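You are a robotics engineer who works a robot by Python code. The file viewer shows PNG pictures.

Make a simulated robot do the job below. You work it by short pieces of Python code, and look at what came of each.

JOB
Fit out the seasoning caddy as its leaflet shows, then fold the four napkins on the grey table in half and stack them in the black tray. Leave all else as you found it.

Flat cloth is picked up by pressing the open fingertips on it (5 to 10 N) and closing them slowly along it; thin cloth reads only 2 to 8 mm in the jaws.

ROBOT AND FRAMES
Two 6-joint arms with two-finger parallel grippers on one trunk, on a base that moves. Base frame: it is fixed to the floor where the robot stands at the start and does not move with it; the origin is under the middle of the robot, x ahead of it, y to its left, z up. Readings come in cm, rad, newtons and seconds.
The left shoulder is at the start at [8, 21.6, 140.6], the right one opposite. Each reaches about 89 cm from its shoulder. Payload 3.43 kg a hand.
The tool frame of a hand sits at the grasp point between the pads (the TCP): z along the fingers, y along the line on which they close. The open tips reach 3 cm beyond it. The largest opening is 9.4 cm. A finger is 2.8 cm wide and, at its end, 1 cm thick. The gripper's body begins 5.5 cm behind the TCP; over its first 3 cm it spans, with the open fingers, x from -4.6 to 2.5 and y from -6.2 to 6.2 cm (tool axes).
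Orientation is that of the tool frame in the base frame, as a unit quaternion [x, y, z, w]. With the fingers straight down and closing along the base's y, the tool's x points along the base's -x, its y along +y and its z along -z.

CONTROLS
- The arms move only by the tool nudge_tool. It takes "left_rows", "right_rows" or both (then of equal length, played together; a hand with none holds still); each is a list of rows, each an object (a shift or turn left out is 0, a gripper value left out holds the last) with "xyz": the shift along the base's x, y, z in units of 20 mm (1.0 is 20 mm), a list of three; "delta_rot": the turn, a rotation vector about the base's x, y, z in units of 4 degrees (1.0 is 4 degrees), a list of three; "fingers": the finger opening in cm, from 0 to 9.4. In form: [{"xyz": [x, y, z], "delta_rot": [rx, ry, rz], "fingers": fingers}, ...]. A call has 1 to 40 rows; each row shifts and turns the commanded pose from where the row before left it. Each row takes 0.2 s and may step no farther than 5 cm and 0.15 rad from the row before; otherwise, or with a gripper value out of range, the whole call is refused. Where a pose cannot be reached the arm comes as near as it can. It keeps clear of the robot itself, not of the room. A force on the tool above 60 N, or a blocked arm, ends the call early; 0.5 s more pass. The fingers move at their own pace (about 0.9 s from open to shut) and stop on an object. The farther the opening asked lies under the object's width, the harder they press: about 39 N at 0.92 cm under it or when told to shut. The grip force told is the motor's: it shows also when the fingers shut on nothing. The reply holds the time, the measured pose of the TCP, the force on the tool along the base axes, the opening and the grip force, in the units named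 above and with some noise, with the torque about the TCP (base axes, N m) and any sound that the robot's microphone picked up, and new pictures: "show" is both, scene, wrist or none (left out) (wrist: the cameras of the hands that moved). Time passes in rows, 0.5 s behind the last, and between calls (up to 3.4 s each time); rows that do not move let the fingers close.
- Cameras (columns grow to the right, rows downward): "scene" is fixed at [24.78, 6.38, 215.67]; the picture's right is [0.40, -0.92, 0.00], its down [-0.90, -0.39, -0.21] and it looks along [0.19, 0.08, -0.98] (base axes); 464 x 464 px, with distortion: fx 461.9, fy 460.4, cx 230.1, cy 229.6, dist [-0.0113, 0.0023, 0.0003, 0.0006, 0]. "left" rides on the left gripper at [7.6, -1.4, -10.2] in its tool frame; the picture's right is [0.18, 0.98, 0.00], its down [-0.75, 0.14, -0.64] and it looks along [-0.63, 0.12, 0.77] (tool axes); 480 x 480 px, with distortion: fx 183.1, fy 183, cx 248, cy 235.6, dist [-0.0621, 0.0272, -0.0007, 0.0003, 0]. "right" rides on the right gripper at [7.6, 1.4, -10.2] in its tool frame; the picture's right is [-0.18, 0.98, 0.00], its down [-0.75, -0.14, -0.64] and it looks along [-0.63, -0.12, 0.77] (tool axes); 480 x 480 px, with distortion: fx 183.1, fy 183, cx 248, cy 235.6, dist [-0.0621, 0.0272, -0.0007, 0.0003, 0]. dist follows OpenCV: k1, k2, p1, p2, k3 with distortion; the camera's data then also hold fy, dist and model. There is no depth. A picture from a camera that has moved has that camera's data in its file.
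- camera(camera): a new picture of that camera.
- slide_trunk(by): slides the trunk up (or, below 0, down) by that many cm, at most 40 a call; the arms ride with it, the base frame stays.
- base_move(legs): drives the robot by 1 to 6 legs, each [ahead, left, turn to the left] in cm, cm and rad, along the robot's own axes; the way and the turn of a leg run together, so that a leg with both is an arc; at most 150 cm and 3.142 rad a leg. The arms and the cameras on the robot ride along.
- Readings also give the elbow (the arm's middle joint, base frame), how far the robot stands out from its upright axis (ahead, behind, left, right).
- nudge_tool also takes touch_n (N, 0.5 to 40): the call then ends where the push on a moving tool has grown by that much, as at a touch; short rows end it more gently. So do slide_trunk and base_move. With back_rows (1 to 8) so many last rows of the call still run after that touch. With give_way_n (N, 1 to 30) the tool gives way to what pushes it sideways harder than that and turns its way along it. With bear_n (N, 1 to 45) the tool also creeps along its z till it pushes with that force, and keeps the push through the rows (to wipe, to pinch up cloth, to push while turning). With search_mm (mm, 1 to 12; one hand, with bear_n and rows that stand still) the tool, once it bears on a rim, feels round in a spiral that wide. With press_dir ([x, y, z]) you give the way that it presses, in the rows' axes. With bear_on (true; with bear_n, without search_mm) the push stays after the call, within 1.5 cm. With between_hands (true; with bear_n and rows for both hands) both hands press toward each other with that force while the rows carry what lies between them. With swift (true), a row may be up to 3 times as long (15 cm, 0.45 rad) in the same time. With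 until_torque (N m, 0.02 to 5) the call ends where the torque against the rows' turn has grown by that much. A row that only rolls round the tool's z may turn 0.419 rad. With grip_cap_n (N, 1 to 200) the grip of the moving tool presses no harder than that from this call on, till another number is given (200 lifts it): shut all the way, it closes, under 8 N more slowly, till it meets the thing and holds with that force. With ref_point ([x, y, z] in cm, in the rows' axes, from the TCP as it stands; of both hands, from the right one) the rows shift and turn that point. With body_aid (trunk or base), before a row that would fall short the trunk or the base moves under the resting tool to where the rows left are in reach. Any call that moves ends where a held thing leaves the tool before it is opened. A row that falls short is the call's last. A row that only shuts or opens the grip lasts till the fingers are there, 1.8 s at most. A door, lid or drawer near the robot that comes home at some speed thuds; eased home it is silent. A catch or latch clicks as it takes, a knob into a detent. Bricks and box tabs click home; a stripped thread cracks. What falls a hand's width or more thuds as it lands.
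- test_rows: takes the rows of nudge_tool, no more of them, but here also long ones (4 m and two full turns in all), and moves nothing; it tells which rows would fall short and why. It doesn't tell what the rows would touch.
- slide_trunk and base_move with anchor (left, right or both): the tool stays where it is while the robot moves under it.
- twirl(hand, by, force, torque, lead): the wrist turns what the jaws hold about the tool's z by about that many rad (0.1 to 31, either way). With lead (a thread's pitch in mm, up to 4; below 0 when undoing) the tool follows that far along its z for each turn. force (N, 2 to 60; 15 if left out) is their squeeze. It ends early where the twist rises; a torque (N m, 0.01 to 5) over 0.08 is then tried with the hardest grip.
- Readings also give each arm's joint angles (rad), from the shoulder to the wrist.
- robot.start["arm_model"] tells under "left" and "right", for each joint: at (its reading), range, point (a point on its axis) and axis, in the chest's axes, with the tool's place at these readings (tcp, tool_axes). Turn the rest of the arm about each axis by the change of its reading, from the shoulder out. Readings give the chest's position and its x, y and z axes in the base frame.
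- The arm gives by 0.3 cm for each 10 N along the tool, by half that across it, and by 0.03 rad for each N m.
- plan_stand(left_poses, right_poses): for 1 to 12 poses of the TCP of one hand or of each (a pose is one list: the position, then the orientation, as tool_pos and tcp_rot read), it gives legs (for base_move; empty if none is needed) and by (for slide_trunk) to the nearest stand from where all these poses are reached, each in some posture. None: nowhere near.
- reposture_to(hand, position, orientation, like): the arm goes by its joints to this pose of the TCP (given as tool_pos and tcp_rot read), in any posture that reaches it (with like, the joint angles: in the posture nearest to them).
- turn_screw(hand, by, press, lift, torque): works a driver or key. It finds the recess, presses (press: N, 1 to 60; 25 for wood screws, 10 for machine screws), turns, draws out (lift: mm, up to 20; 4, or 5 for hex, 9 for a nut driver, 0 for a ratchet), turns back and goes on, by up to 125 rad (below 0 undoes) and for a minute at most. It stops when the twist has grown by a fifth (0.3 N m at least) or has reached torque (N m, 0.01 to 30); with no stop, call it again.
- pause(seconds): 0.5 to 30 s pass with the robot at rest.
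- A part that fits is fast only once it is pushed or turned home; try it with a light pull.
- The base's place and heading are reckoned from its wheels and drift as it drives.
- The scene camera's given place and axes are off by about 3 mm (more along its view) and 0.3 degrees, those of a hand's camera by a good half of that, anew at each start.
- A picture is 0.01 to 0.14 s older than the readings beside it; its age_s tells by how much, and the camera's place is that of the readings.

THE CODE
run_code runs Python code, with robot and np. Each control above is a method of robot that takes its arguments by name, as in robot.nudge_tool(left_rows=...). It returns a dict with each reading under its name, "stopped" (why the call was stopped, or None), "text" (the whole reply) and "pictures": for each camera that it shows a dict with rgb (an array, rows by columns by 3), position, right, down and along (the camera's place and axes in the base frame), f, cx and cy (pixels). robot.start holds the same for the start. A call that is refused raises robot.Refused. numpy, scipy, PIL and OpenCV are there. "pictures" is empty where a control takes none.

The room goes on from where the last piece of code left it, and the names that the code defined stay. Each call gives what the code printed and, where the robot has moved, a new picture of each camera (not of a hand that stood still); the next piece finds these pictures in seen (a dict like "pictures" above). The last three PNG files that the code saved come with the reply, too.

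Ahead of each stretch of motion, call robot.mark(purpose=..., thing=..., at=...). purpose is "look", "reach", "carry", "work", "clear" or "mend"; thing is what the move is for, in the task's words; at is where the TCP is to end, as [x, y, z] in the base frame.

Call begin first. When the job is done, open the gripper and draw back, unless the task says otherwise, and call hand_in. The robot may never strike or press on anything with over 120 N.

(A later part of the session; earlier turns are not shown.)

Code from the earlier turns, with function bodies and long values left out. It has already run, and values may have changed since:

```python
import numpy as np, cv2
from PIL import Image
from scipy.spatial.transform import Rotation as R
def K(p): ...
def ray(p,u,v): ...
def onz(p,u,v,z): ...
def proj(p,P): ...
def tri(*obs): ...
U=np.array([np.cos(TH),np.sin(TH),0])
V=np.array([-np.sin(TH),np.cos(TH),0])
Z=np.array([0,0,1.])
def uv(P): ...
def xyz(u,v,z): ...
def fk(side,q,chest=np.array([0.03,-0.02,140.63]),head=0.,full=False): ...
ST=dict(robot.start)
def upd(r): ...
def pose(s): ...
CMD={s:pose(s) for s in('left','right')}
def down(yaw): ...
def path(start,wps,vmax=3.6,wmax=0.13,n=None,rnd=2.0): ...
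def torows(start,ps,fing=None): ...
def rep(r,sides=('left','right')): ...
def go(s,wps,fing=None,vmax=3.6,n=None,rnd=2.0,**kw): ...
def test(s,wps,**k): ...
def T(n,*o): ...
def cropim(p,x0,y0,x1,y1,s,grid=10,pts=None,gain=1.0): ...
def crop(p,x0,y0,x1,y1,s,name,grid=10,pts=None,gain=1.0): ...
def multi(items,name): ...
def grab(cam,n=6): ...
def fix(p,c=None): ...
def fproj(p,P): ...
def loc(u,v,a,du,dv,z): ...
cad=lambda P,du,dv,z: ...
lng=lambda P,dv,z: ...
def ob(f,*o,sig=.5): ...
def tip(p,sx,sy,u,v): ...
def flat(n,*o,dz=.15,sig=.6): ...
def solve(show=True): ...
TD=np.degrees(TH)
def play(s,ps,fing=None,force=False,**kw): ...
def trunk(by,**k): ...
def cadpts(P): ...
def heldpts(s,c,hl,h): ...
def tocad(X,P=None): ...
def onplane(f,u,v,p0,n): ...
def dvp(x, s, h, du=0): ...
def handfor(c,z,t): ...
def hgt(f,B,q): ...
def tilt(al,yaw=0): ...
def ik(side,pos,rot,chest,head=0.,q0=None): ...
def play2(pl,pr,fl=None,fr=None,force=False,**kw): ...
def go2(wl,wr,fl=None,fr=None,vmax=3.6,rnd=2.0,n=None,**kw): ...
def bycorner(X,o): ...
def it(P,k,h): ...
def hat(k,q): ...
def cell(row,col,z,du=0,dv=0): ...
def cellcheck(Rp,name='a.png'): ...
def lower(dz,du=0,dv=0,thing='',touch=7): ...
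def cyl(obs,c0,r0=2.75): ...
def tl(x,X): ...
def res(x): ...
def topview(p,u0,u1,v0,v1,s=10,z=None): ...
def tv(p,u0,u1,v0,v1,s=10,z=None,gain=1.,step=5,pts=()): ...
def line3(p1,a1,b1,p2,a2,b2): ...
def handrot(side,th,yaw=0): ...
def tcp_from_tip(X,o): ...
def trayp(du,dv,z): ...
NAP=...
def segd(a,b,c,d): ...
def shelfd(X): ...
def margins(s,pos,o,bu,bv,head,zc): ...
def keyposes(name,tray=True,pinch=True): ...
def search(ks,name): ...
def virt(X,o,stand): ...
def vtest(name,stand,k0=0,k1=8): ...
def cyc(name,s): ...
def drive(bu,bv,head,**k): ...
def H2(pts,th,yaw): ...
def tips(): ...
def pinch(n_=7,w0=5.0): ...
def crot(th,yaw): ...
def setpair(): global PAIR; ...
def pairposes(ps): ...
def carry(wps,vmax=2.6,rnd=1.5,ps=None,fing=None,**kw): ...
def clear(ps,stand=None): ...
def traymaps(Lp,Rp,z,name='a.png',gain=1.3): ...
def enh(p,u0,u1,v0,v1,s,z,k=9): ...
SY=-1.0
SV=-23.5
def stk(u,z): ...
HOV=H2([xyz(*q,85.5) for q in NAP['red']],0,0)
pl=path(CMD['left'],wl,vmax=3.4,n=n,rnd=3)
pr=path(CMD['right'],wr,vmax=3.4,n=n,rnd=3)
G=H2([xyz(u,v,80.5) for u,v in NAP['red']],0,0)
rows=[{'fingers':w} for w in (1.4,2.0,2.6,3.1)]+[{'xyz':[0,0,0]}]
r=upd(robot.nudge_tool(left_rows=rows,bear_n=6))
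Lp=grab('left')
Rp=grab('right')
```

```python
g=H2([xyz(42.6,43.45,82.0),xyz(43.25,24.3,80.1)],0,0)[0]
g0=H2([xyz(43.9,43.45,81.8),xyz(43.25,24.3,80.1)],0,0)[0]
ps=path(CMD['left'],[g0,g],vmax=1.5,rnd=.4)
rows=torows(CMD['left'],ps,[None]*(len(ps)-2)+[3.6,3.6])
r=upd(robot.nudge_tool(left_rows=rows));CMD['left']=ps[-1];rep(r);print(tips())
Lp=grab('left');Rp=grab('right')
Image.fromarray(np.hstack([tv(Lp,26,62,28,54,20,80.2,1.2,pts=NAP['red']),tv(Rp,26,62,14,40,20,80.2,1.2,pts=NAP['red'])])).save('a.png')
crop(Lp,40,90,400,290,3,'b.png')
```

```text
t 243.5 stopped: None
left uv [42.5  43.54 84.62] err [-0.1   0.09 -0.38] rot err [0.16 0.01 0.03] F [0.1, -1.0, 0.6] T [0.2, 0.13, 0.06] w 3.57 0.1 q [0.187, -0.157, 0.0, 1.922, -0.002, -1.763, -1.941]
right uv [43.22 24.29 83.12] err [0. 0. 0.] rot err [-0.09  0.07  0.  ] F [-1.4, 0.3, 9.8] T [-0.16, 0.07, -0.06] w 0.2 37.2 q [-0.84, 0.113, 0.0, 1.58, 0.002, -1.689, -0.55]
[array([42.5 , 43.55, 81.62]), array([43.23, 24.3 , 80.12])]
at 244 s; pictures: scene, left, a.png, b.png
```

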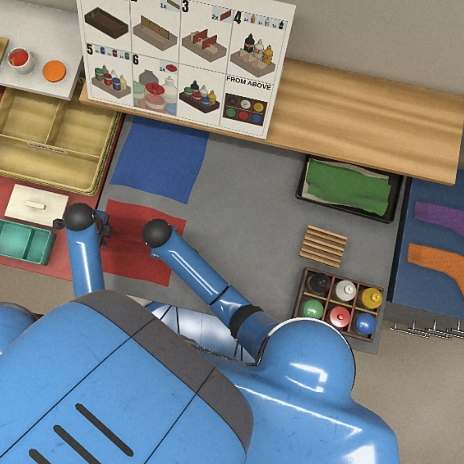

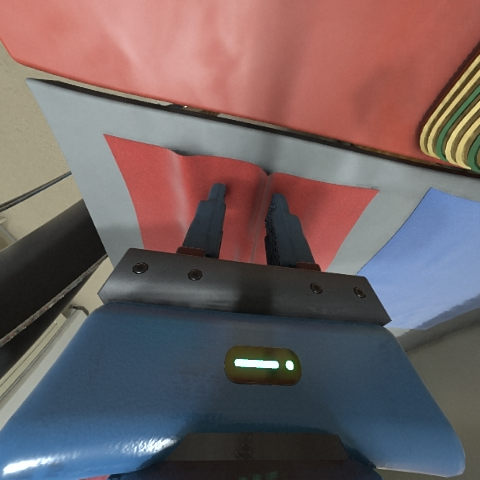

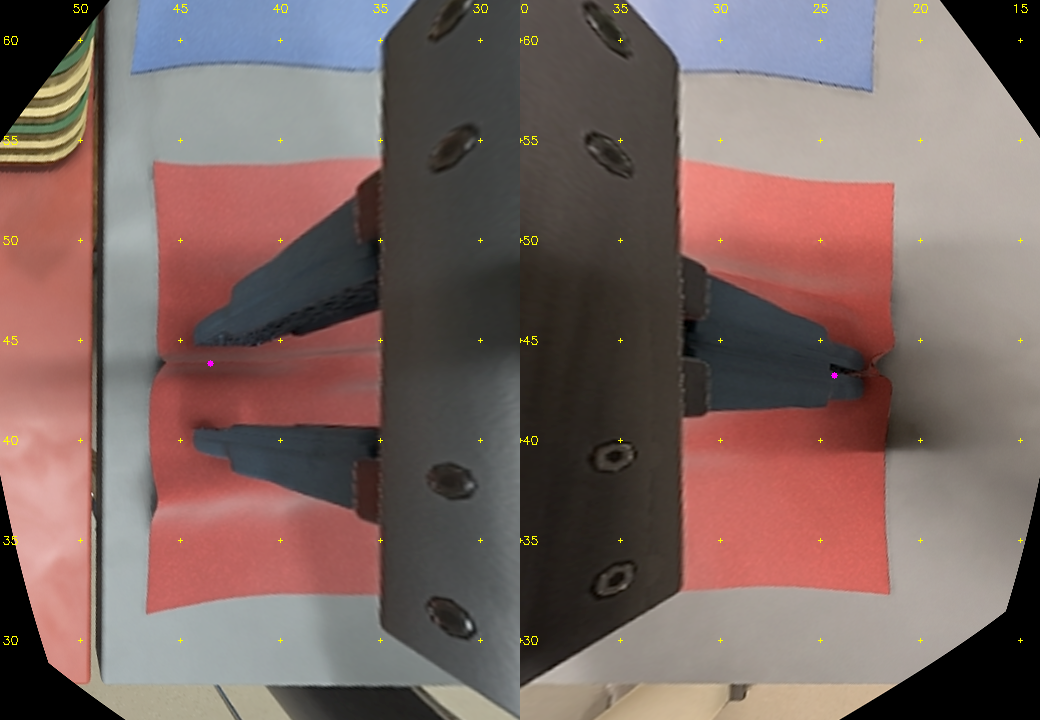

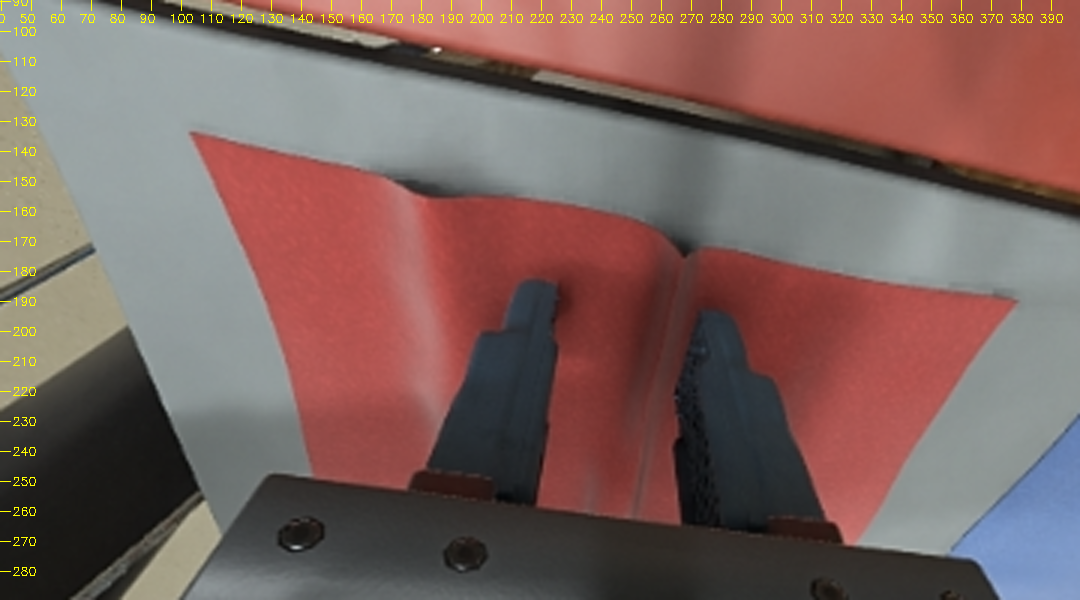

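```python
CMD['left']=pose('left')
g=H2([xyz(42.4,43.45,80.45),xyz(43.25,24.3,80.1)],0,0)[0]
ps=path(CMD['left'],[g],vmax=1.0)
r=upd(robot.nudge_tool(left_rows=torows(CMD['left'],ps,3.9)));CMD['left']=ps[-1];print(tips())
robot.mark(purpose='work',thing='red napkin',at=[float(x) for x in g[0]])
ws=[None]*3+list(np.arange(3.4,1.3,-.5))+[0.0,None,None,None]
rows=[({'fingers':float(w)} if w is not None else {'xyz':[0,0,0]}) for w in ws]
r=upd(robot.nudge_tool(left_rows=rows,bear_n=8));CMD['left']=pose('left');rep(r);print(tips())
Lp=grab('left');Rp=grab('right')
Image.fromarray(np.hstack([tv(Lp,26,62,28,54,20,80.2,1.2),tv(Rp,26,62,14,40,20,80.2,1.2)])).save('a.png')
crop(Lp,40,90,400,290,3,'b.png')
```

```text
[array([42.36, 43.44, 80.44]), array([43.23, 24.3 , 80.12])]
t 248.3 stopped: None
left uv [42.48 43.4  83.1 ] err [0. 0. 0.] rot err [0. 0. 0.] F [0.0, 0.4, 9.7] T [-0.17, -0.21, 0.0] w 0.2 39.3 q [0.187, -0.159, 0.0, 1.874, 0.003, -1.719, -1.943]
right uv [43.22 24.29 83.12] err [0. 0. 0.] rot err [0. 0. 0.] F [-0.8, 0.7, 9.1] T [-0.12, 0.07, -0.04] w 0.2 37.2 q [-0.84, 0.113, 0.0, 1.578, 0.002, -1.688, -0.55]
[array([42.47, 43.39, 80.1 ]), array([43.23, 24.3 , 80.12])]
at 248 s; pictures: scene, left, a.png, b.png
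```

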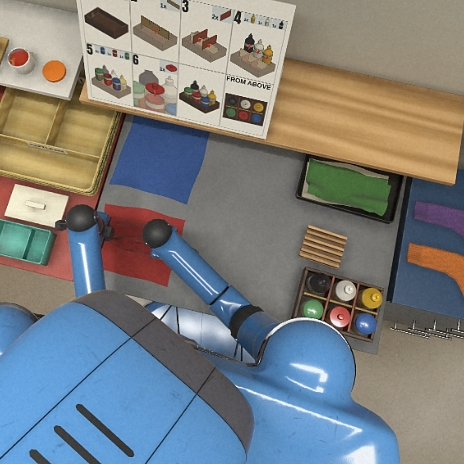

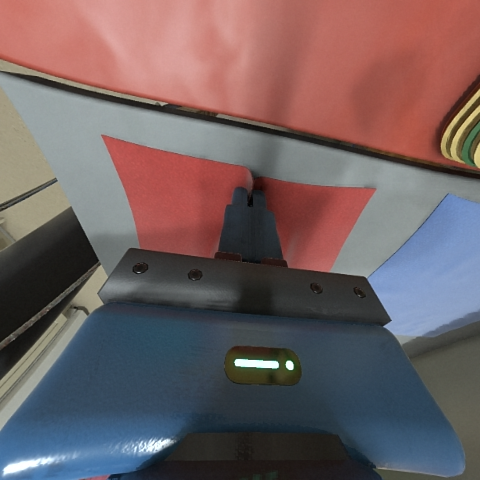

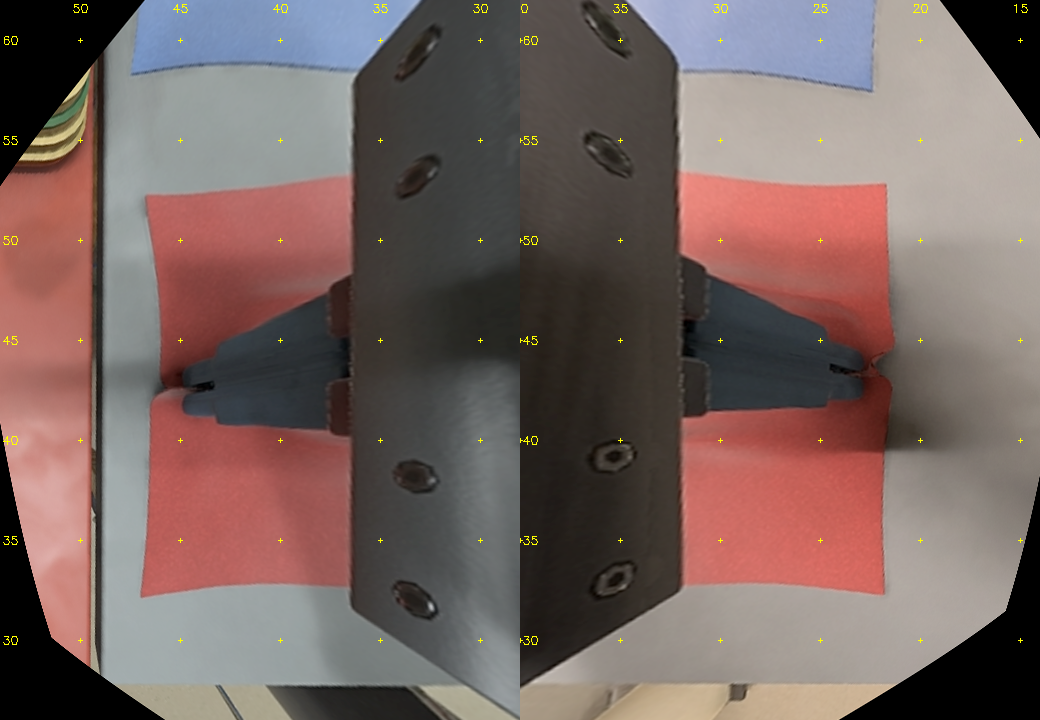

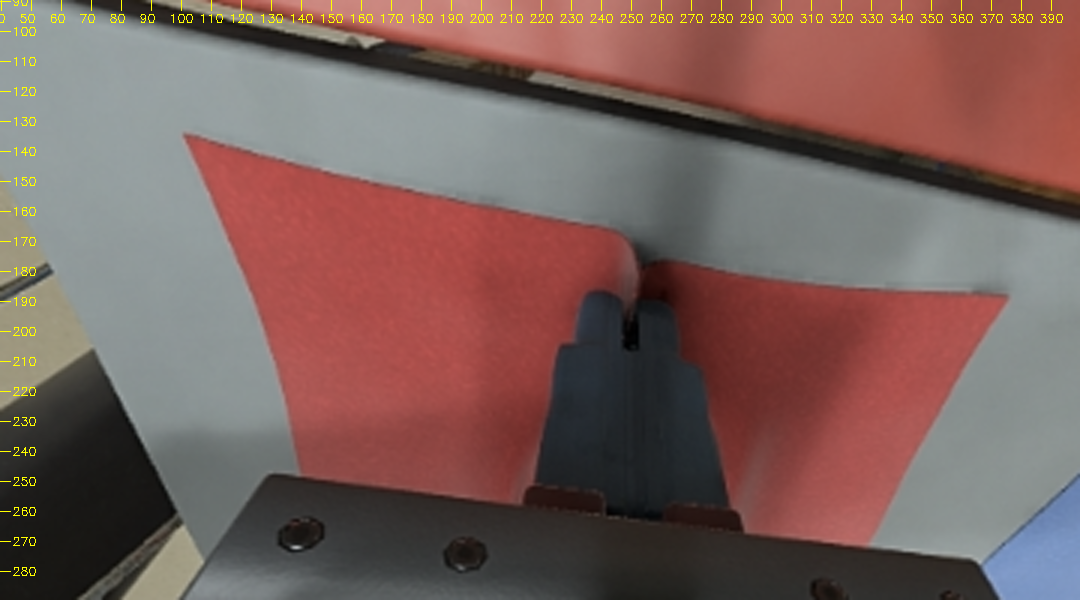

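```python
setpair();C0=PAIR['C'].copy()
y0=2.3
ps=path((PAIR['C'],PAIR['R']),[(C0+8*Z,crot(3,y0)),(C0+4*U-1*V+14.4*Z,crot(14,y0))],vmax=2.6,wmax=.1,rnd=1.5)
sh,M=clear(pairposes(ps))
# where the hands will be after the drive
def after(X,o,stand):
    bu,bv,head,zc=stand;H=R.from_euler('z',TD+head,degrees=True)
    x,y,h=ST['robot x, y, heading'];Hn=R.from_euler('z',h)
    return xyz(bu,bv,0)+H.apply(Hn.inv().apply(X-np.array([x,y,0]))),H*Hn.inv()*o
Ca,Ra=after(*ps[-1],(11,-1,0,139));print(uv(Ca))
clear(pairposes([(Ca,Ra)]),stand=(11,-1,0,139))
assert sh>2 and M[3]>0.5
robot.mark(purpose='carry',thing='red napkin',at=[float(x) for x in pairposes(ps)[0][-1][0]])
carry(None,ps=ps)
Lp=grab('left');Rp=grab('right')
```

```text
pair [42.85 33.85 80.11] -0.1 2.3 19.1
shelf 17.2 reach,fold,pitch,bottles,table [14.9  8.1 -0.3 16.3 12.1]
[50.34 14.89 94.51]
shelf 12.2 reach,fold,pitch,bottles,table [24.2  8.  -0.3 12.2 12.7]
t 251.2 stopped: None
left uv [45.6  42.36 97.  ] err [-0.14 -0.01 -0.41] rot err [-0.16  0.42 -0.1 ] F [0.7, -0.8, 0.0] T [0.0, -0.1, -0.09] w 0.2 39.2 q [0.169, -0.126, 0.0, 2.278, 0.084, -1.925, -1.892]
right uv [46.52 23.24 97.05] err [ 0.02 -0.02 -0.38] rot err [-0.23 -0.08 -0.16] F [0.3, 0.3, 0.4] T [0.21, -0.05, -0.26] w 0.2 37.3 q [-0.864, 0.14, 0.0, 1.976, -0.23, -1.972, -0.628]
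tips [array([46.31, 42.38, 94.08]), array([47.26, 23.27, 94.14])]
at 252 s; pictures: scene, right, left
```

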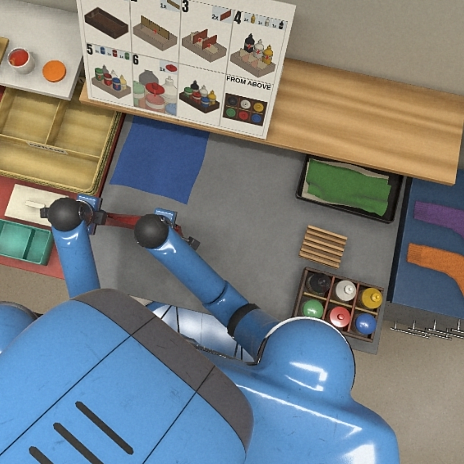

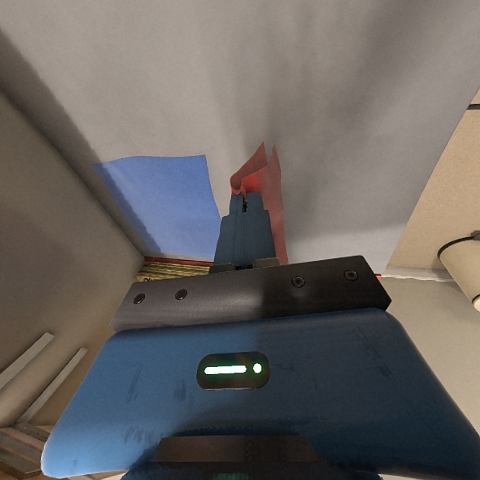

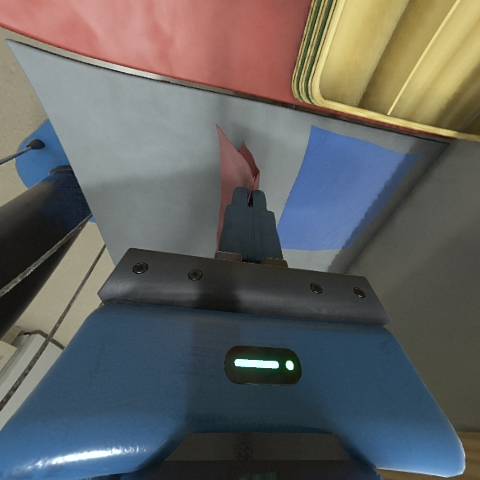

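```python
robot.mark(purpose='carry',thing='red napkin',at=[float(x) for x in xyz(78.4,-14,95)])
drive(11,-1,0)
setpair()
print(SV,SY)
ps=path((PAIR['C'],PAIR['R']),[(xyz(62,3,95.0),crot(32,-3)),(xyz(76,-17,94.9),crot(52,SY)),(stk(80.9,93.8),crot(56,SY))],vmax=2.6,wmax=.1,rnd=1.5)
sh,M=clear(pairposes(ps))
print(len(ps))
if sh>2 and M[3]>0.5:
    carry(None,ps=ps)
    Lp=grab('left');Rp=grab('right')
    traymaps(Lp,Rp,81.3)
```

```text
t 254.1 stopped: None
left uv [50.79 24.37 97.04] err [0. 0. 0.] rot err [0. 0. 0.] F [-0.6, -0.7, -1.9] T [-0.13, -0.21, -0.02] w 0.2 38.8 q [0.169, -0.124, 0.0, 2.278, 0.084, -1.927, -1.892]
right uv [48.22  5.36 97.05] err [0. 0. 0.] rot err [0. 0. 0.] F [0.5, -0.3, 1.2] T [0.12, 0.07, -0.19] w 0.2 37.5 q [-0.864, 0.14, 0.0, 1.976, -0.229, -1.97, -0.63]
base [10.77 -0.98  0.  ] 0.1129261575920335
pair [50.22 14.75 94.13] 13.6 -7.6 19.18
-23.5 -1.0
shelf 4.1 reach,fold,pitch,bottles,table [ 4.1  8.5  0.3  2.7 12.6]
22
t 259.8 stopped: None
left uv [ 78.58 -13.92  95.42] err [-0.01  0.03 -0.05] rot err [ 0.08 -0.13 -0.18] F [0.6, -2.5, -2.0] T [0.03, -0.31, -0.12] w 0.2 38.9 q [-0.672, 0.579, 0.0, 0.986, -0.733, -0.84, -0.684]
right uv [ 78.27 -33.06  95.45] err [0.05 0.08 0.  ] rot err [-0.31  0.11  0.04] F [-0.8, -0.4, 4.2] T [-0.15, 0.12, -0.13] w 0.2 37.5 q [0.234, 0.225, 0.0, 1.532, 0.246, -0.792, -1.82]
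tips [array([ 81.07, -13.99,  93.75]), array([ 80.78, -33.12,  93.8 ])]
at 260 s; pictures: scene, right, left, a.png
```

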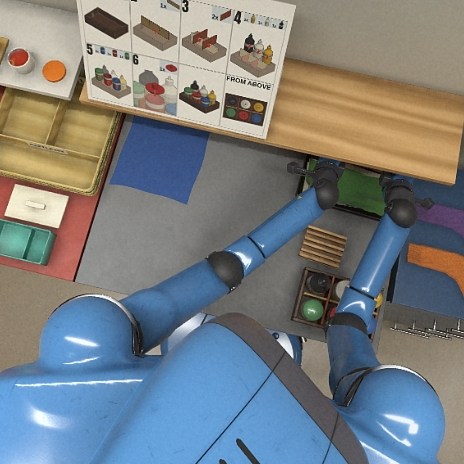

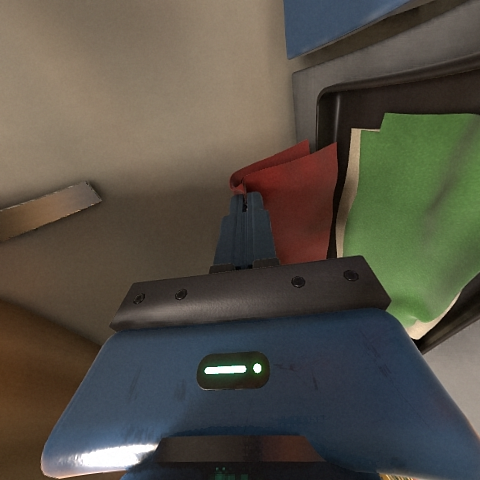

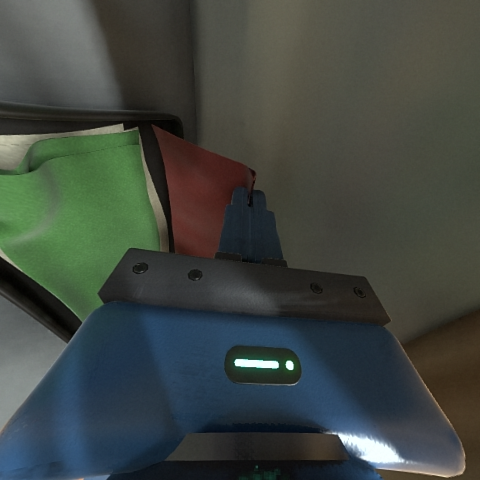

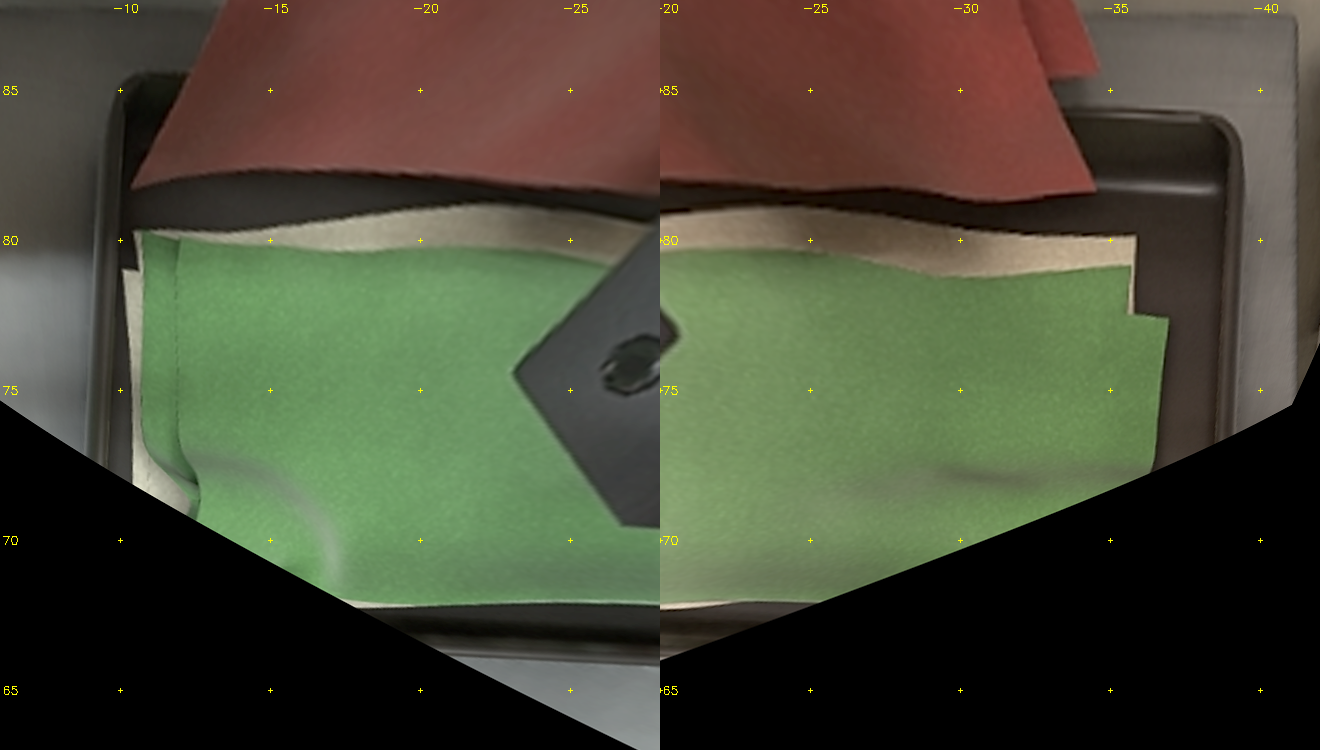

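```python
SV=-24.0
ps=path((PAIR['C'],PAIR['R']),[(stk(75.3,88.2),crot(41,SY)),(stk(70.1,82.8),crot(22,SY)),(stk(69.6,82.5),crot(17,SY))],vmax=1.6,wmax=.07,rnd=.6)
sh,M=clear(pairposes(ps));print(len(ps))
assert sh>2 and M[3]>0.5
robot.mark(purpose='carry',thing='red napkin',at=[float(x) for x in pairposes(ps)[0][-1][0]])
carry(None,ps=ps)
Lp=grab('left');Rp=grab('right')
traymaps(Lp,Rp,81.7)
```

```text
shelf 6.1 reach,fold,pitch,bottles,table [ 1.9 26.6 17.6  2.1 13.5]
14
t 263.2 stopped: None
left uv [ 68.92 -14.24  85.32] err [ 0.03  0.04 -0.04] rot err [ 0.05 -0.36 -0.26] F [1.2, -2.0, 0.8] T [-0.08, 0.12, 0.15] w 0.2 39.2 q [-0.665, 0.651, 0.0, 0.798, -0.185, -1.206, -0.939]
right uv [ 68.56 -33.44  85.37] err [0.04 0.03 0.  ] rot err [-0.15 -0.01  0.21] F [1.5, 0.1, 1.2] T [0.13, -0.13, -0.22] w 0.2 37.0 q [0.239, 0.26, 0.0, 1.428, 0.063, -1.384, -1.749]
tips [array([ 69.81, -14.28,  82.46]), array([ 69.47, -33.47,  82.51])]
at 263 s; pictures: scene, right, left, a.png
```

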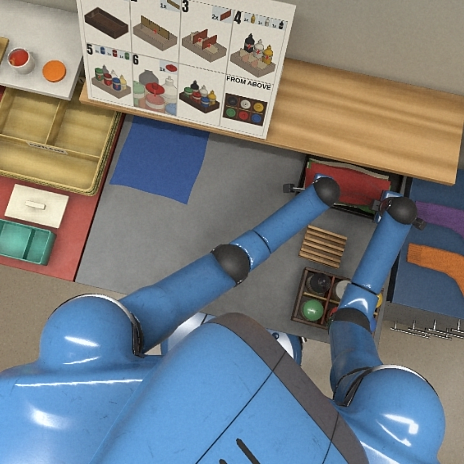

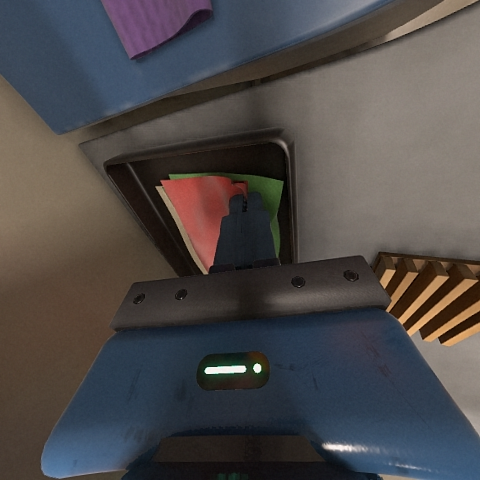

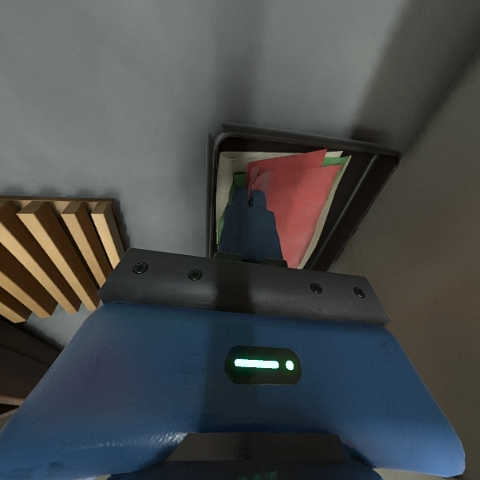

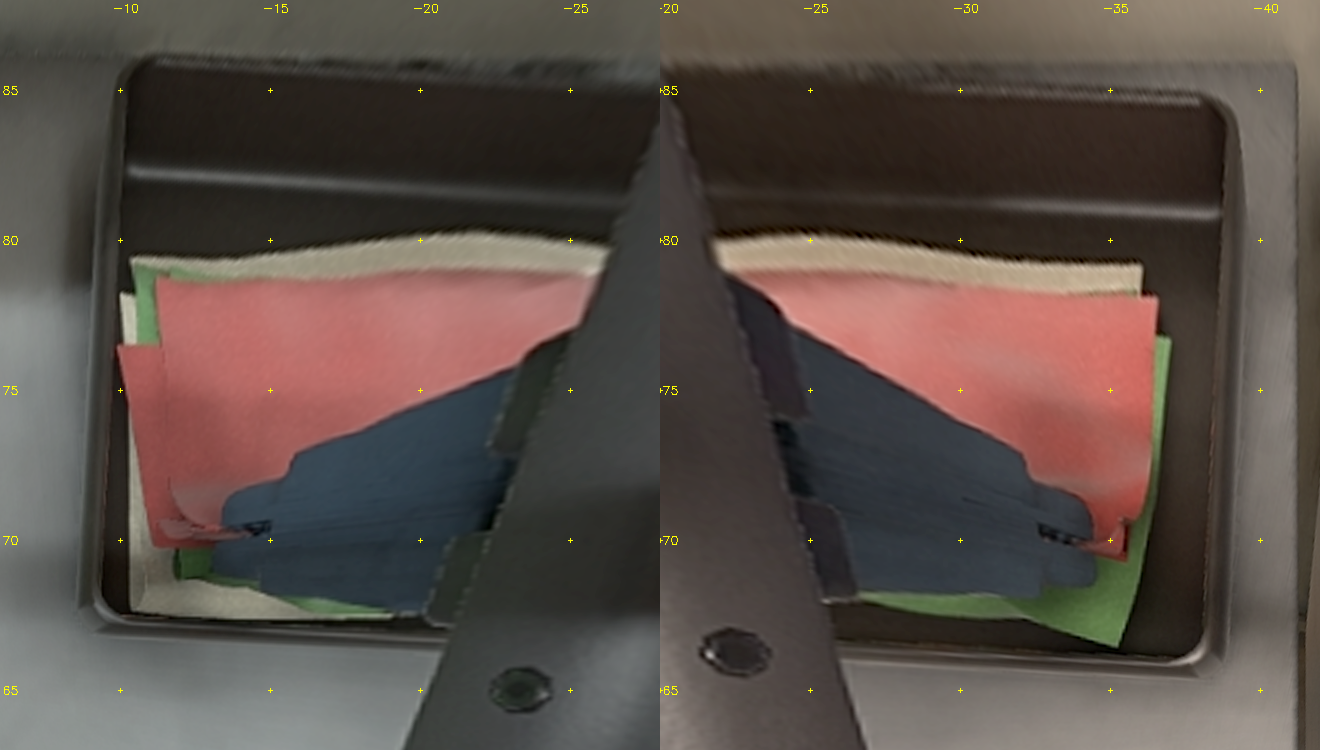

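```python
Lp=grab('left',12);Rp=grab('right',12)
crop(Lp,205,125,365,225,7,'a.png',gain=1.3)
crop(Rp,145,155,305,255,7,'b.png',gain=1.3)
print(uv(Lp['position']),uv(Rp['position']))
```

```text
[65.06 -6.31 94.76] [ 63.65 -40.91  94.56]
at 263 s; pictures: a.png, b.png
```

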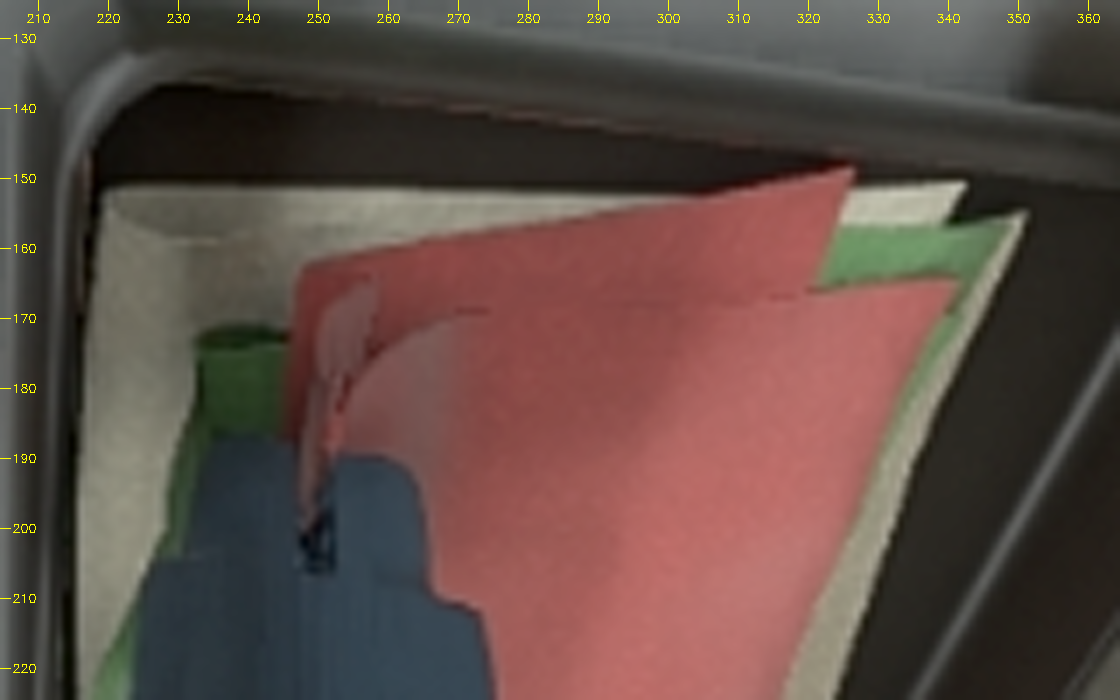

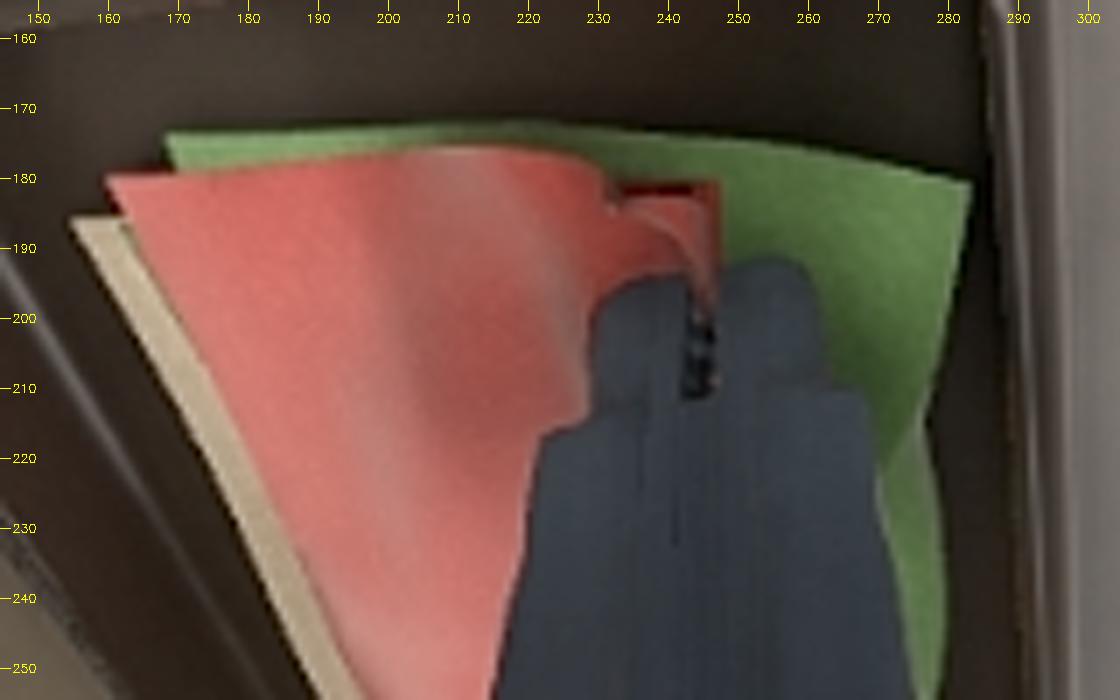

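```python
for (u,z) in [(84.3,94.0),(82.7,92.0),(78.9,88.2),(73.7,83.0),(71.0,82.6)]:
    for th in (20,26,32,38,44,50,56,62):
        import io,contextlib
        with contextlib.redirect_stdout(io.StringIO()):
            sh,M=clear(pairposes([(stk(u,z),crot(th,SY))]))
        if sh>1 and M[0]>0 and M[3]>0: print(u,z,th,round(sh,1),M.round(1))
```

```text
84.3 94.0 50 2.2 [ 1.3 30.  32.3  3.8 16. ]
84.3 94.0 56 4.4 [ 1.5 29.9 36.4  3.1 15.2]
84.3 94.0 62 6.8 [ 1.3 30.1 38.7  2.3 14.7]
82.7 92.0 44 2.4 [ 1.2 30.1 29.4  3.8 16. ]
82.7 92.0 50 4.5 [ 1.6 29.8 33.4  3.1 15.2]
82.7 92.0 56 6.8 [ 1.6 29.8 37.   2.3 14.5]
82.7 92.0 62 9.1 [ 1.4 30.1 38.9  1.6 14.1]
78.9 88.2 32 3.1 [ 0.8 30.5 24.   3.6 16. ]
78.9 88.2 38 4.9 [ 1.6 29.7 27.5  3.  15. ]
78.9 88.2 44 7.1 [ 2.  29.2 31.3  2.2 14.3]
78.9 88.2 50 9.5 [ 2.2 29.1 35.   1.5 13.7]
78.9 88.2 56 11.9 [ 2.1 29.3 37.   0.7 13.3]
73.7 83.0 26 7.7 [ 1.  30.4 23.3  2.1 14.6]
73.7 83.0 32 9.6 [ 1.8 29.5 26.8  1.4 13.8]
73.7 83.0 38 11.8 [ 2.3 29.  30.5  0.8 13.2]
71.0 82.6 20 7.3 [ 1.6 29.7 19.5  2.2 14.4]
71.0 82.6 26 9.2 [ 2.6 28.6 22.8  1.6 13.6]
71.0 82.6 32 11.3 [ 3.3 27.8 26.4  1.1 13. ]
71.0 82.6 38 13.6 [ 3.7 27.4 30.   0.6 12.6]
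at 263 s; pictures: none, as the robot has not moved
```

```python
SV=-24.1
ps=path((PAIR['C'],PAIR['R']),[(stk(74.5,88.6),crot(39,SY)),(stk(80.5,94.5),crot(54,SY)),(stk(83.9,94.1),crot(58,SY))],vmax=2.2,wmax=.09,rnd=1.0)
sh,M=clear(pairposes(ps));print(len(ps))
assert sh>2 and M[3]>0.5
robot.mark(purpose='mend',thing='red napkin',at=[float(x) for x in pairposes(ps)[0][-1][0]])
carry(None,ps=ps)
Lp=grab('left');Rp=grab('right')
crop(Lp,120,90,300,260,5,'a.png',gain=1.5)
crop(Rp,215,90,395,260,5,'b.png',gain=1.5)
```

```text
shelf 5.0 reach,fold,pitch,bottles,table [ 1.8 25.9 17.9  2.3 13.5]
13
t 266.2 stopped: None
left uv [ 81.53 -14.56  95.68] err [0.   0.04 0.  ] rot err [ 0.02  0.05 -0.14] F [0.6, -2.8, -1.7] T [0.05, -0.41, 0.07] w 0.2 39.1 q [-0.651, 0.688, 0.0, 0.785, -0.819, -0.74, -0.59]
right uv [ 81.23 -33.72  95.65] err [ 0.07  0.07 -0.01] rot err [ 0.1   0.03 -0.23] F [-0.6, 0.1, 4.6] T [-0.38, 0.06, -0.31] w 0.2 37.5 q [0.234, 0.3, 0.0, 1.412, 0.274, -0.716, -1.841]
tips [array([ 84.07, -14.63,  94.09]), array([ 83.8 , -33.78,  94.09])]
at 267 s; pictures: scene, right, left, a.png, b.png
```

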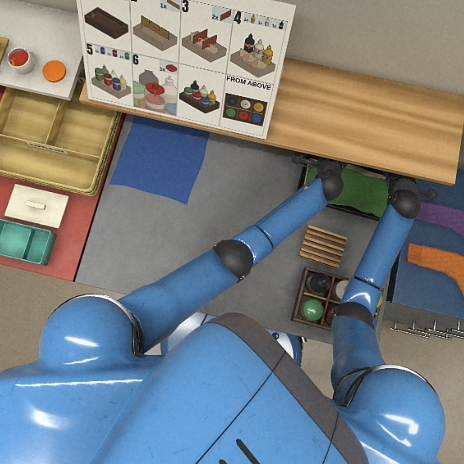

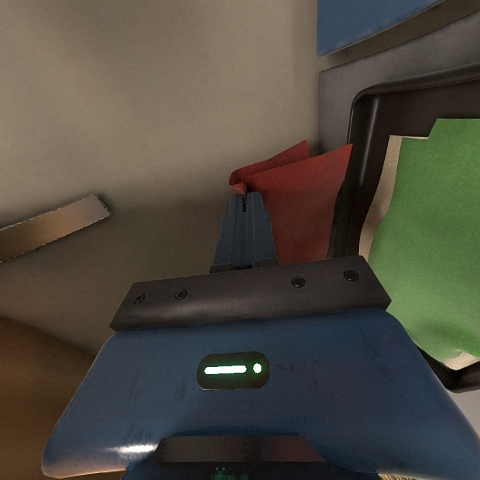

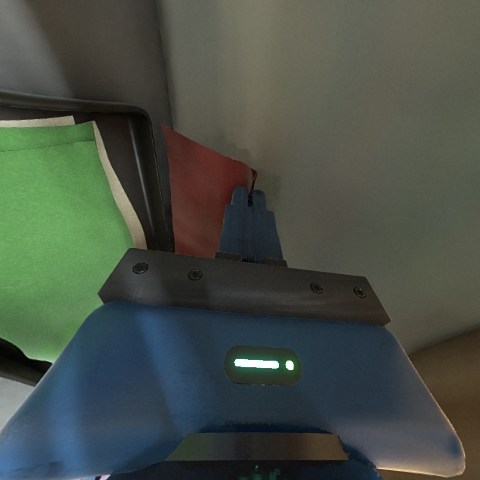

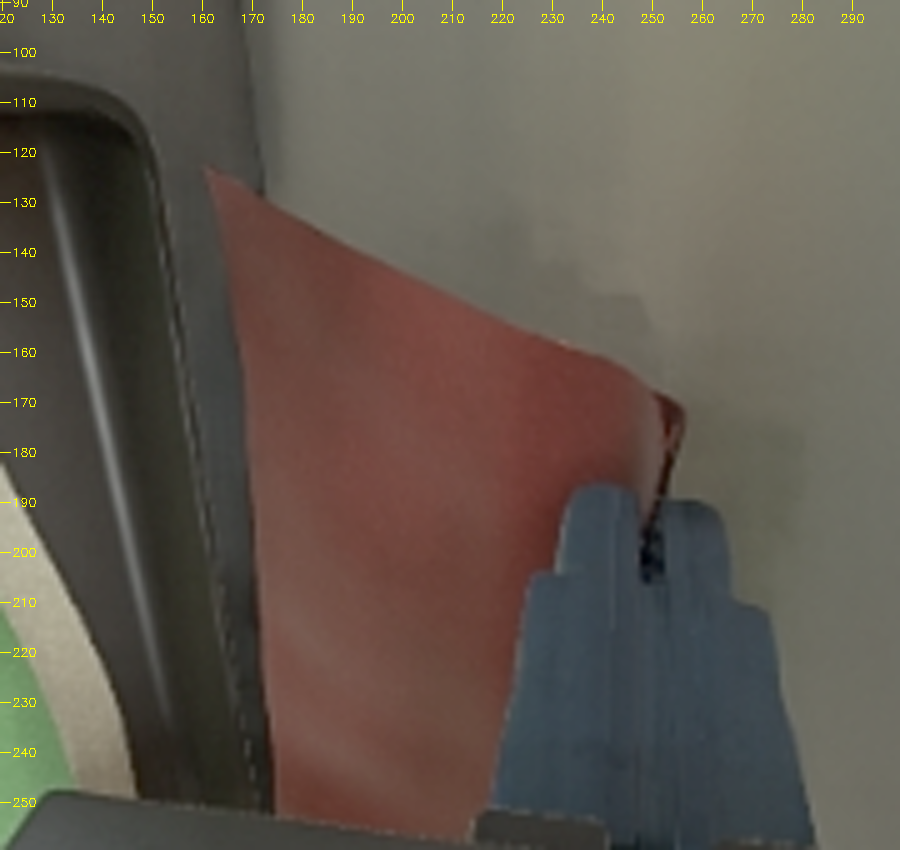

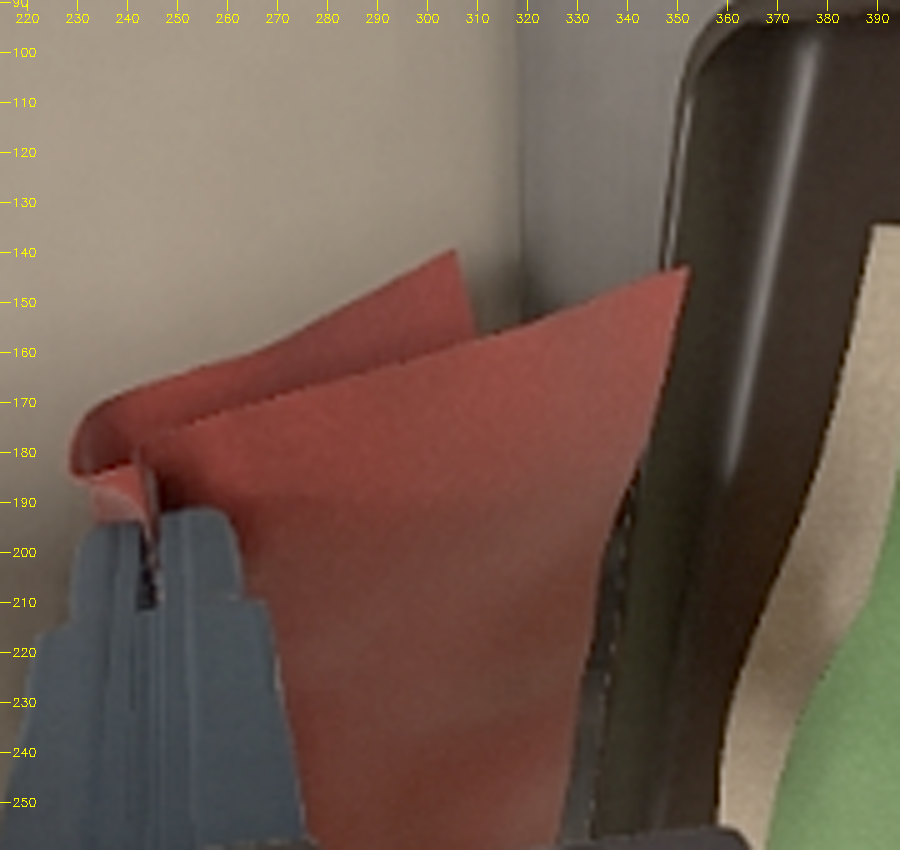

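```python
ps=path((PAIR['C'],PAIR['R']),[(stk(82.3,92.4),crot(54,SY)),(stk(78.8,88.3),crot(44,SY)),(stk(73.9,83.2),crot(30,SY)),(stk(71.2,82.6),crot(23,SY))],vmax=1.5,wmax=.07,rnd=.6)
sh,M=clear(pairposes(ps));print(len(ps))
assert sh>2 and M[3]>0.5
robot.mark(purpose='carry',thing='red napkin',at=[float(x) for x in pairposes(ps)[0][-1][0]])
carry(None,ps=ps)
Lp=grab('left');Rp=grab('right')
traymaps(Lp,Rp,81.4)
```

```text
shelf 5.3 reach,fold,pitch,bottles,table [ 1.6 29.1 21.2  1.9 14.1]
15
t 270.3 stopped: None
left uv [ 70.18 -14.44  85.3 ] err [-0.02 -0.04 -0.05] rot err [ 0.13  0.08 -0.23] F [0.7, -1.3, -0.3] T [-0.02, -0.03, -0.07] w 0.2 38.2 q [-0.674, 0.642, 0.0, 0.791, -0.26, -1.121, -0.899]
right uv [ 69.86 -33.6   85.29] err [ 0.04 -0.01 -0.07] rot err [ 0.29 -0.04  0.21] F [-0.5, -0.5, 0.7] T [0.33, -0.21, -0.13] w 0.17 37.3 q [0.25, 0.241, 0.0, 1.426, 0.099, -1.264, -1.766]
tips [array([ 71.35, -14.48,  82.54]), array([ 71.07, -33.62,  82.55])]
at 270 s; pictures: scene, right, left, a.png
```

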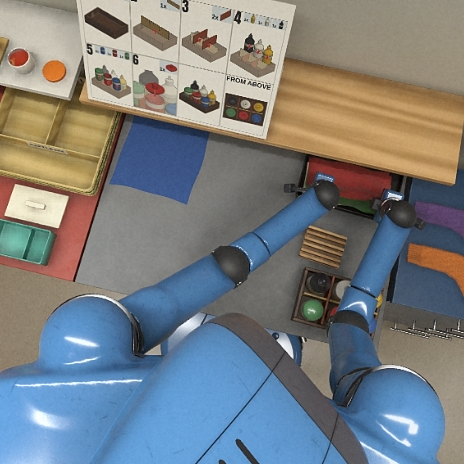

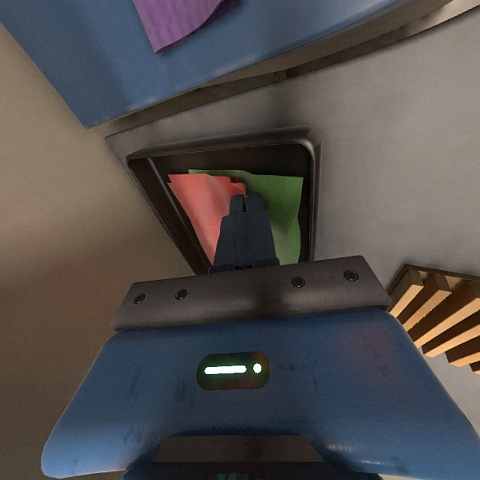

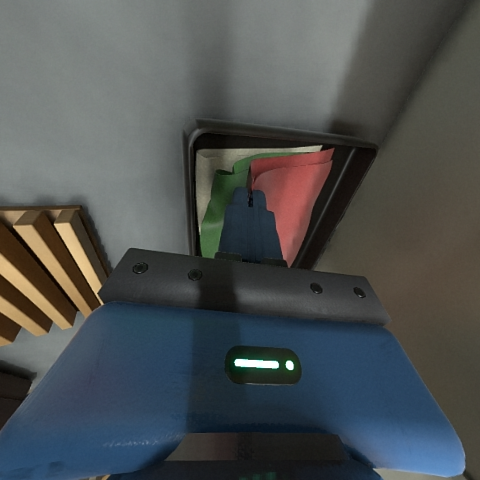

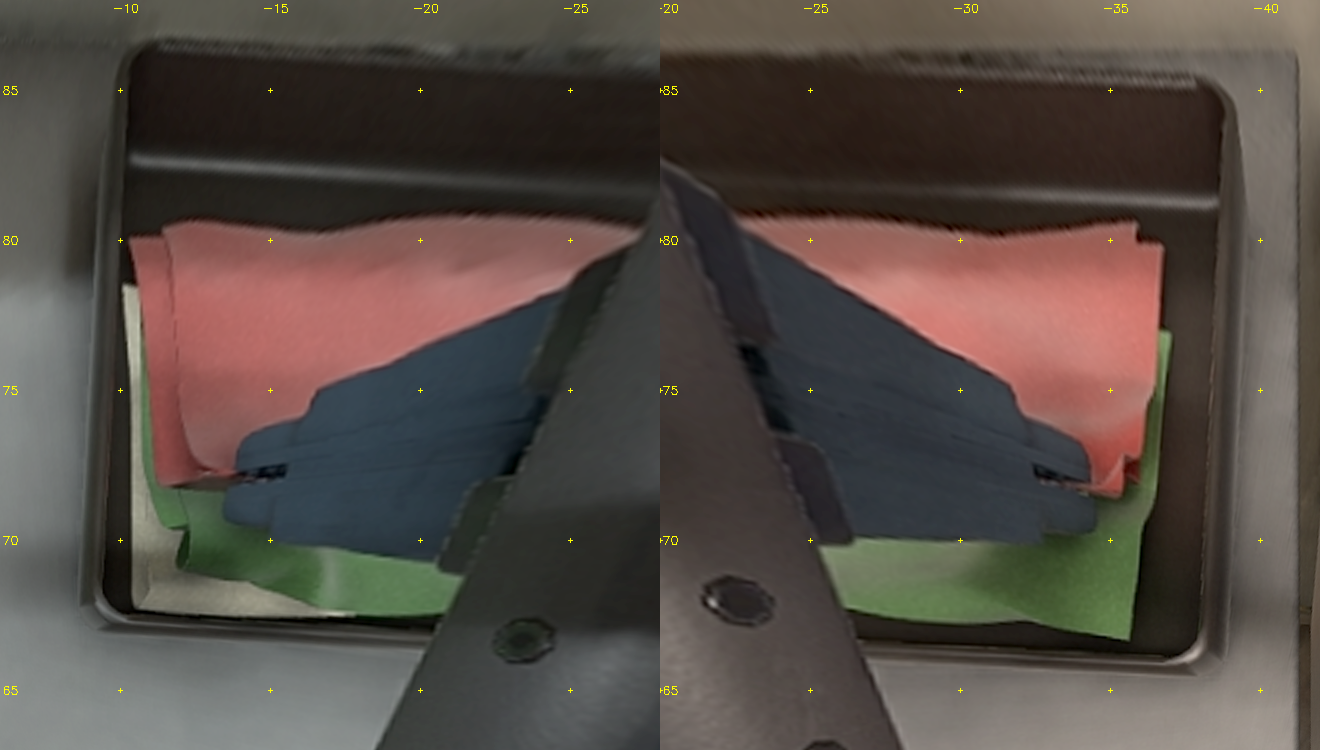

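```python
C=PAIR['C'].copy()
ps=[(C,PAIR['R'])]*2+path((C,PAIR['R']),[(C+1.9*Z-1.3*U,crot(24,SY)),(C+4.6*Z-3.2*U,crot(26,SY))],vmax=1.3,wmax=.07,rnd=.5)
fing=[1.5,1.5]+[1.5]*3+[4.0]*(len(ps)-5)
sh,M=clear(pairposes(ps));print(len(ps))
robot.mark(purpose='clear',thing='red napkin',at=[float(x) for x in pairposes(ps)[0][-1][0]])
carry(None,ps=ps,fing=fing)
Lp=grab('left');Rp=grab('right');S=grab('scene')
traymaps(Lp,Rp,81.6)
Image.fromarray(tv(S,60,88,-44,-4,24,81.6,1.2)).save('b.png')
```

```text
shelf 7.4 reach,fold,pitch,bottles,table [ 1.9 23.4 17.7  2.1 13.1]
9
t 272.8 stopped: None
left uv [ 66.85 -14.43  89.85] err [ 0.   -0.03 -0.04] rot err [-0.1  -0.02 -0.24] F [1.9, -1.1, -0.6] T [0.02, 0.06, -0.08] w 4.01 0.1 q [-0.724, 0.487, 0.0, 1.185, -0.288, -1.319, -0.902]
right uv [ 66.49 -33.6   89.85] err [ 0.01 -0.01 -0.04] rot err [-0.12  0.21  0.16] F [0.6, -0.5, 1.1] T [0.16, -0.14, -0.3] w 3.98 0.0 q [0.272, 0.133, 0.0, 1.702, 0.112, -1.384, -1.775]
tips [array([ 68.17, -14.48,  87.15]), array([ 67.83, -33.63,  87.17])]
at 273 s; pictures: scene, right, left, a.png, b.png
```

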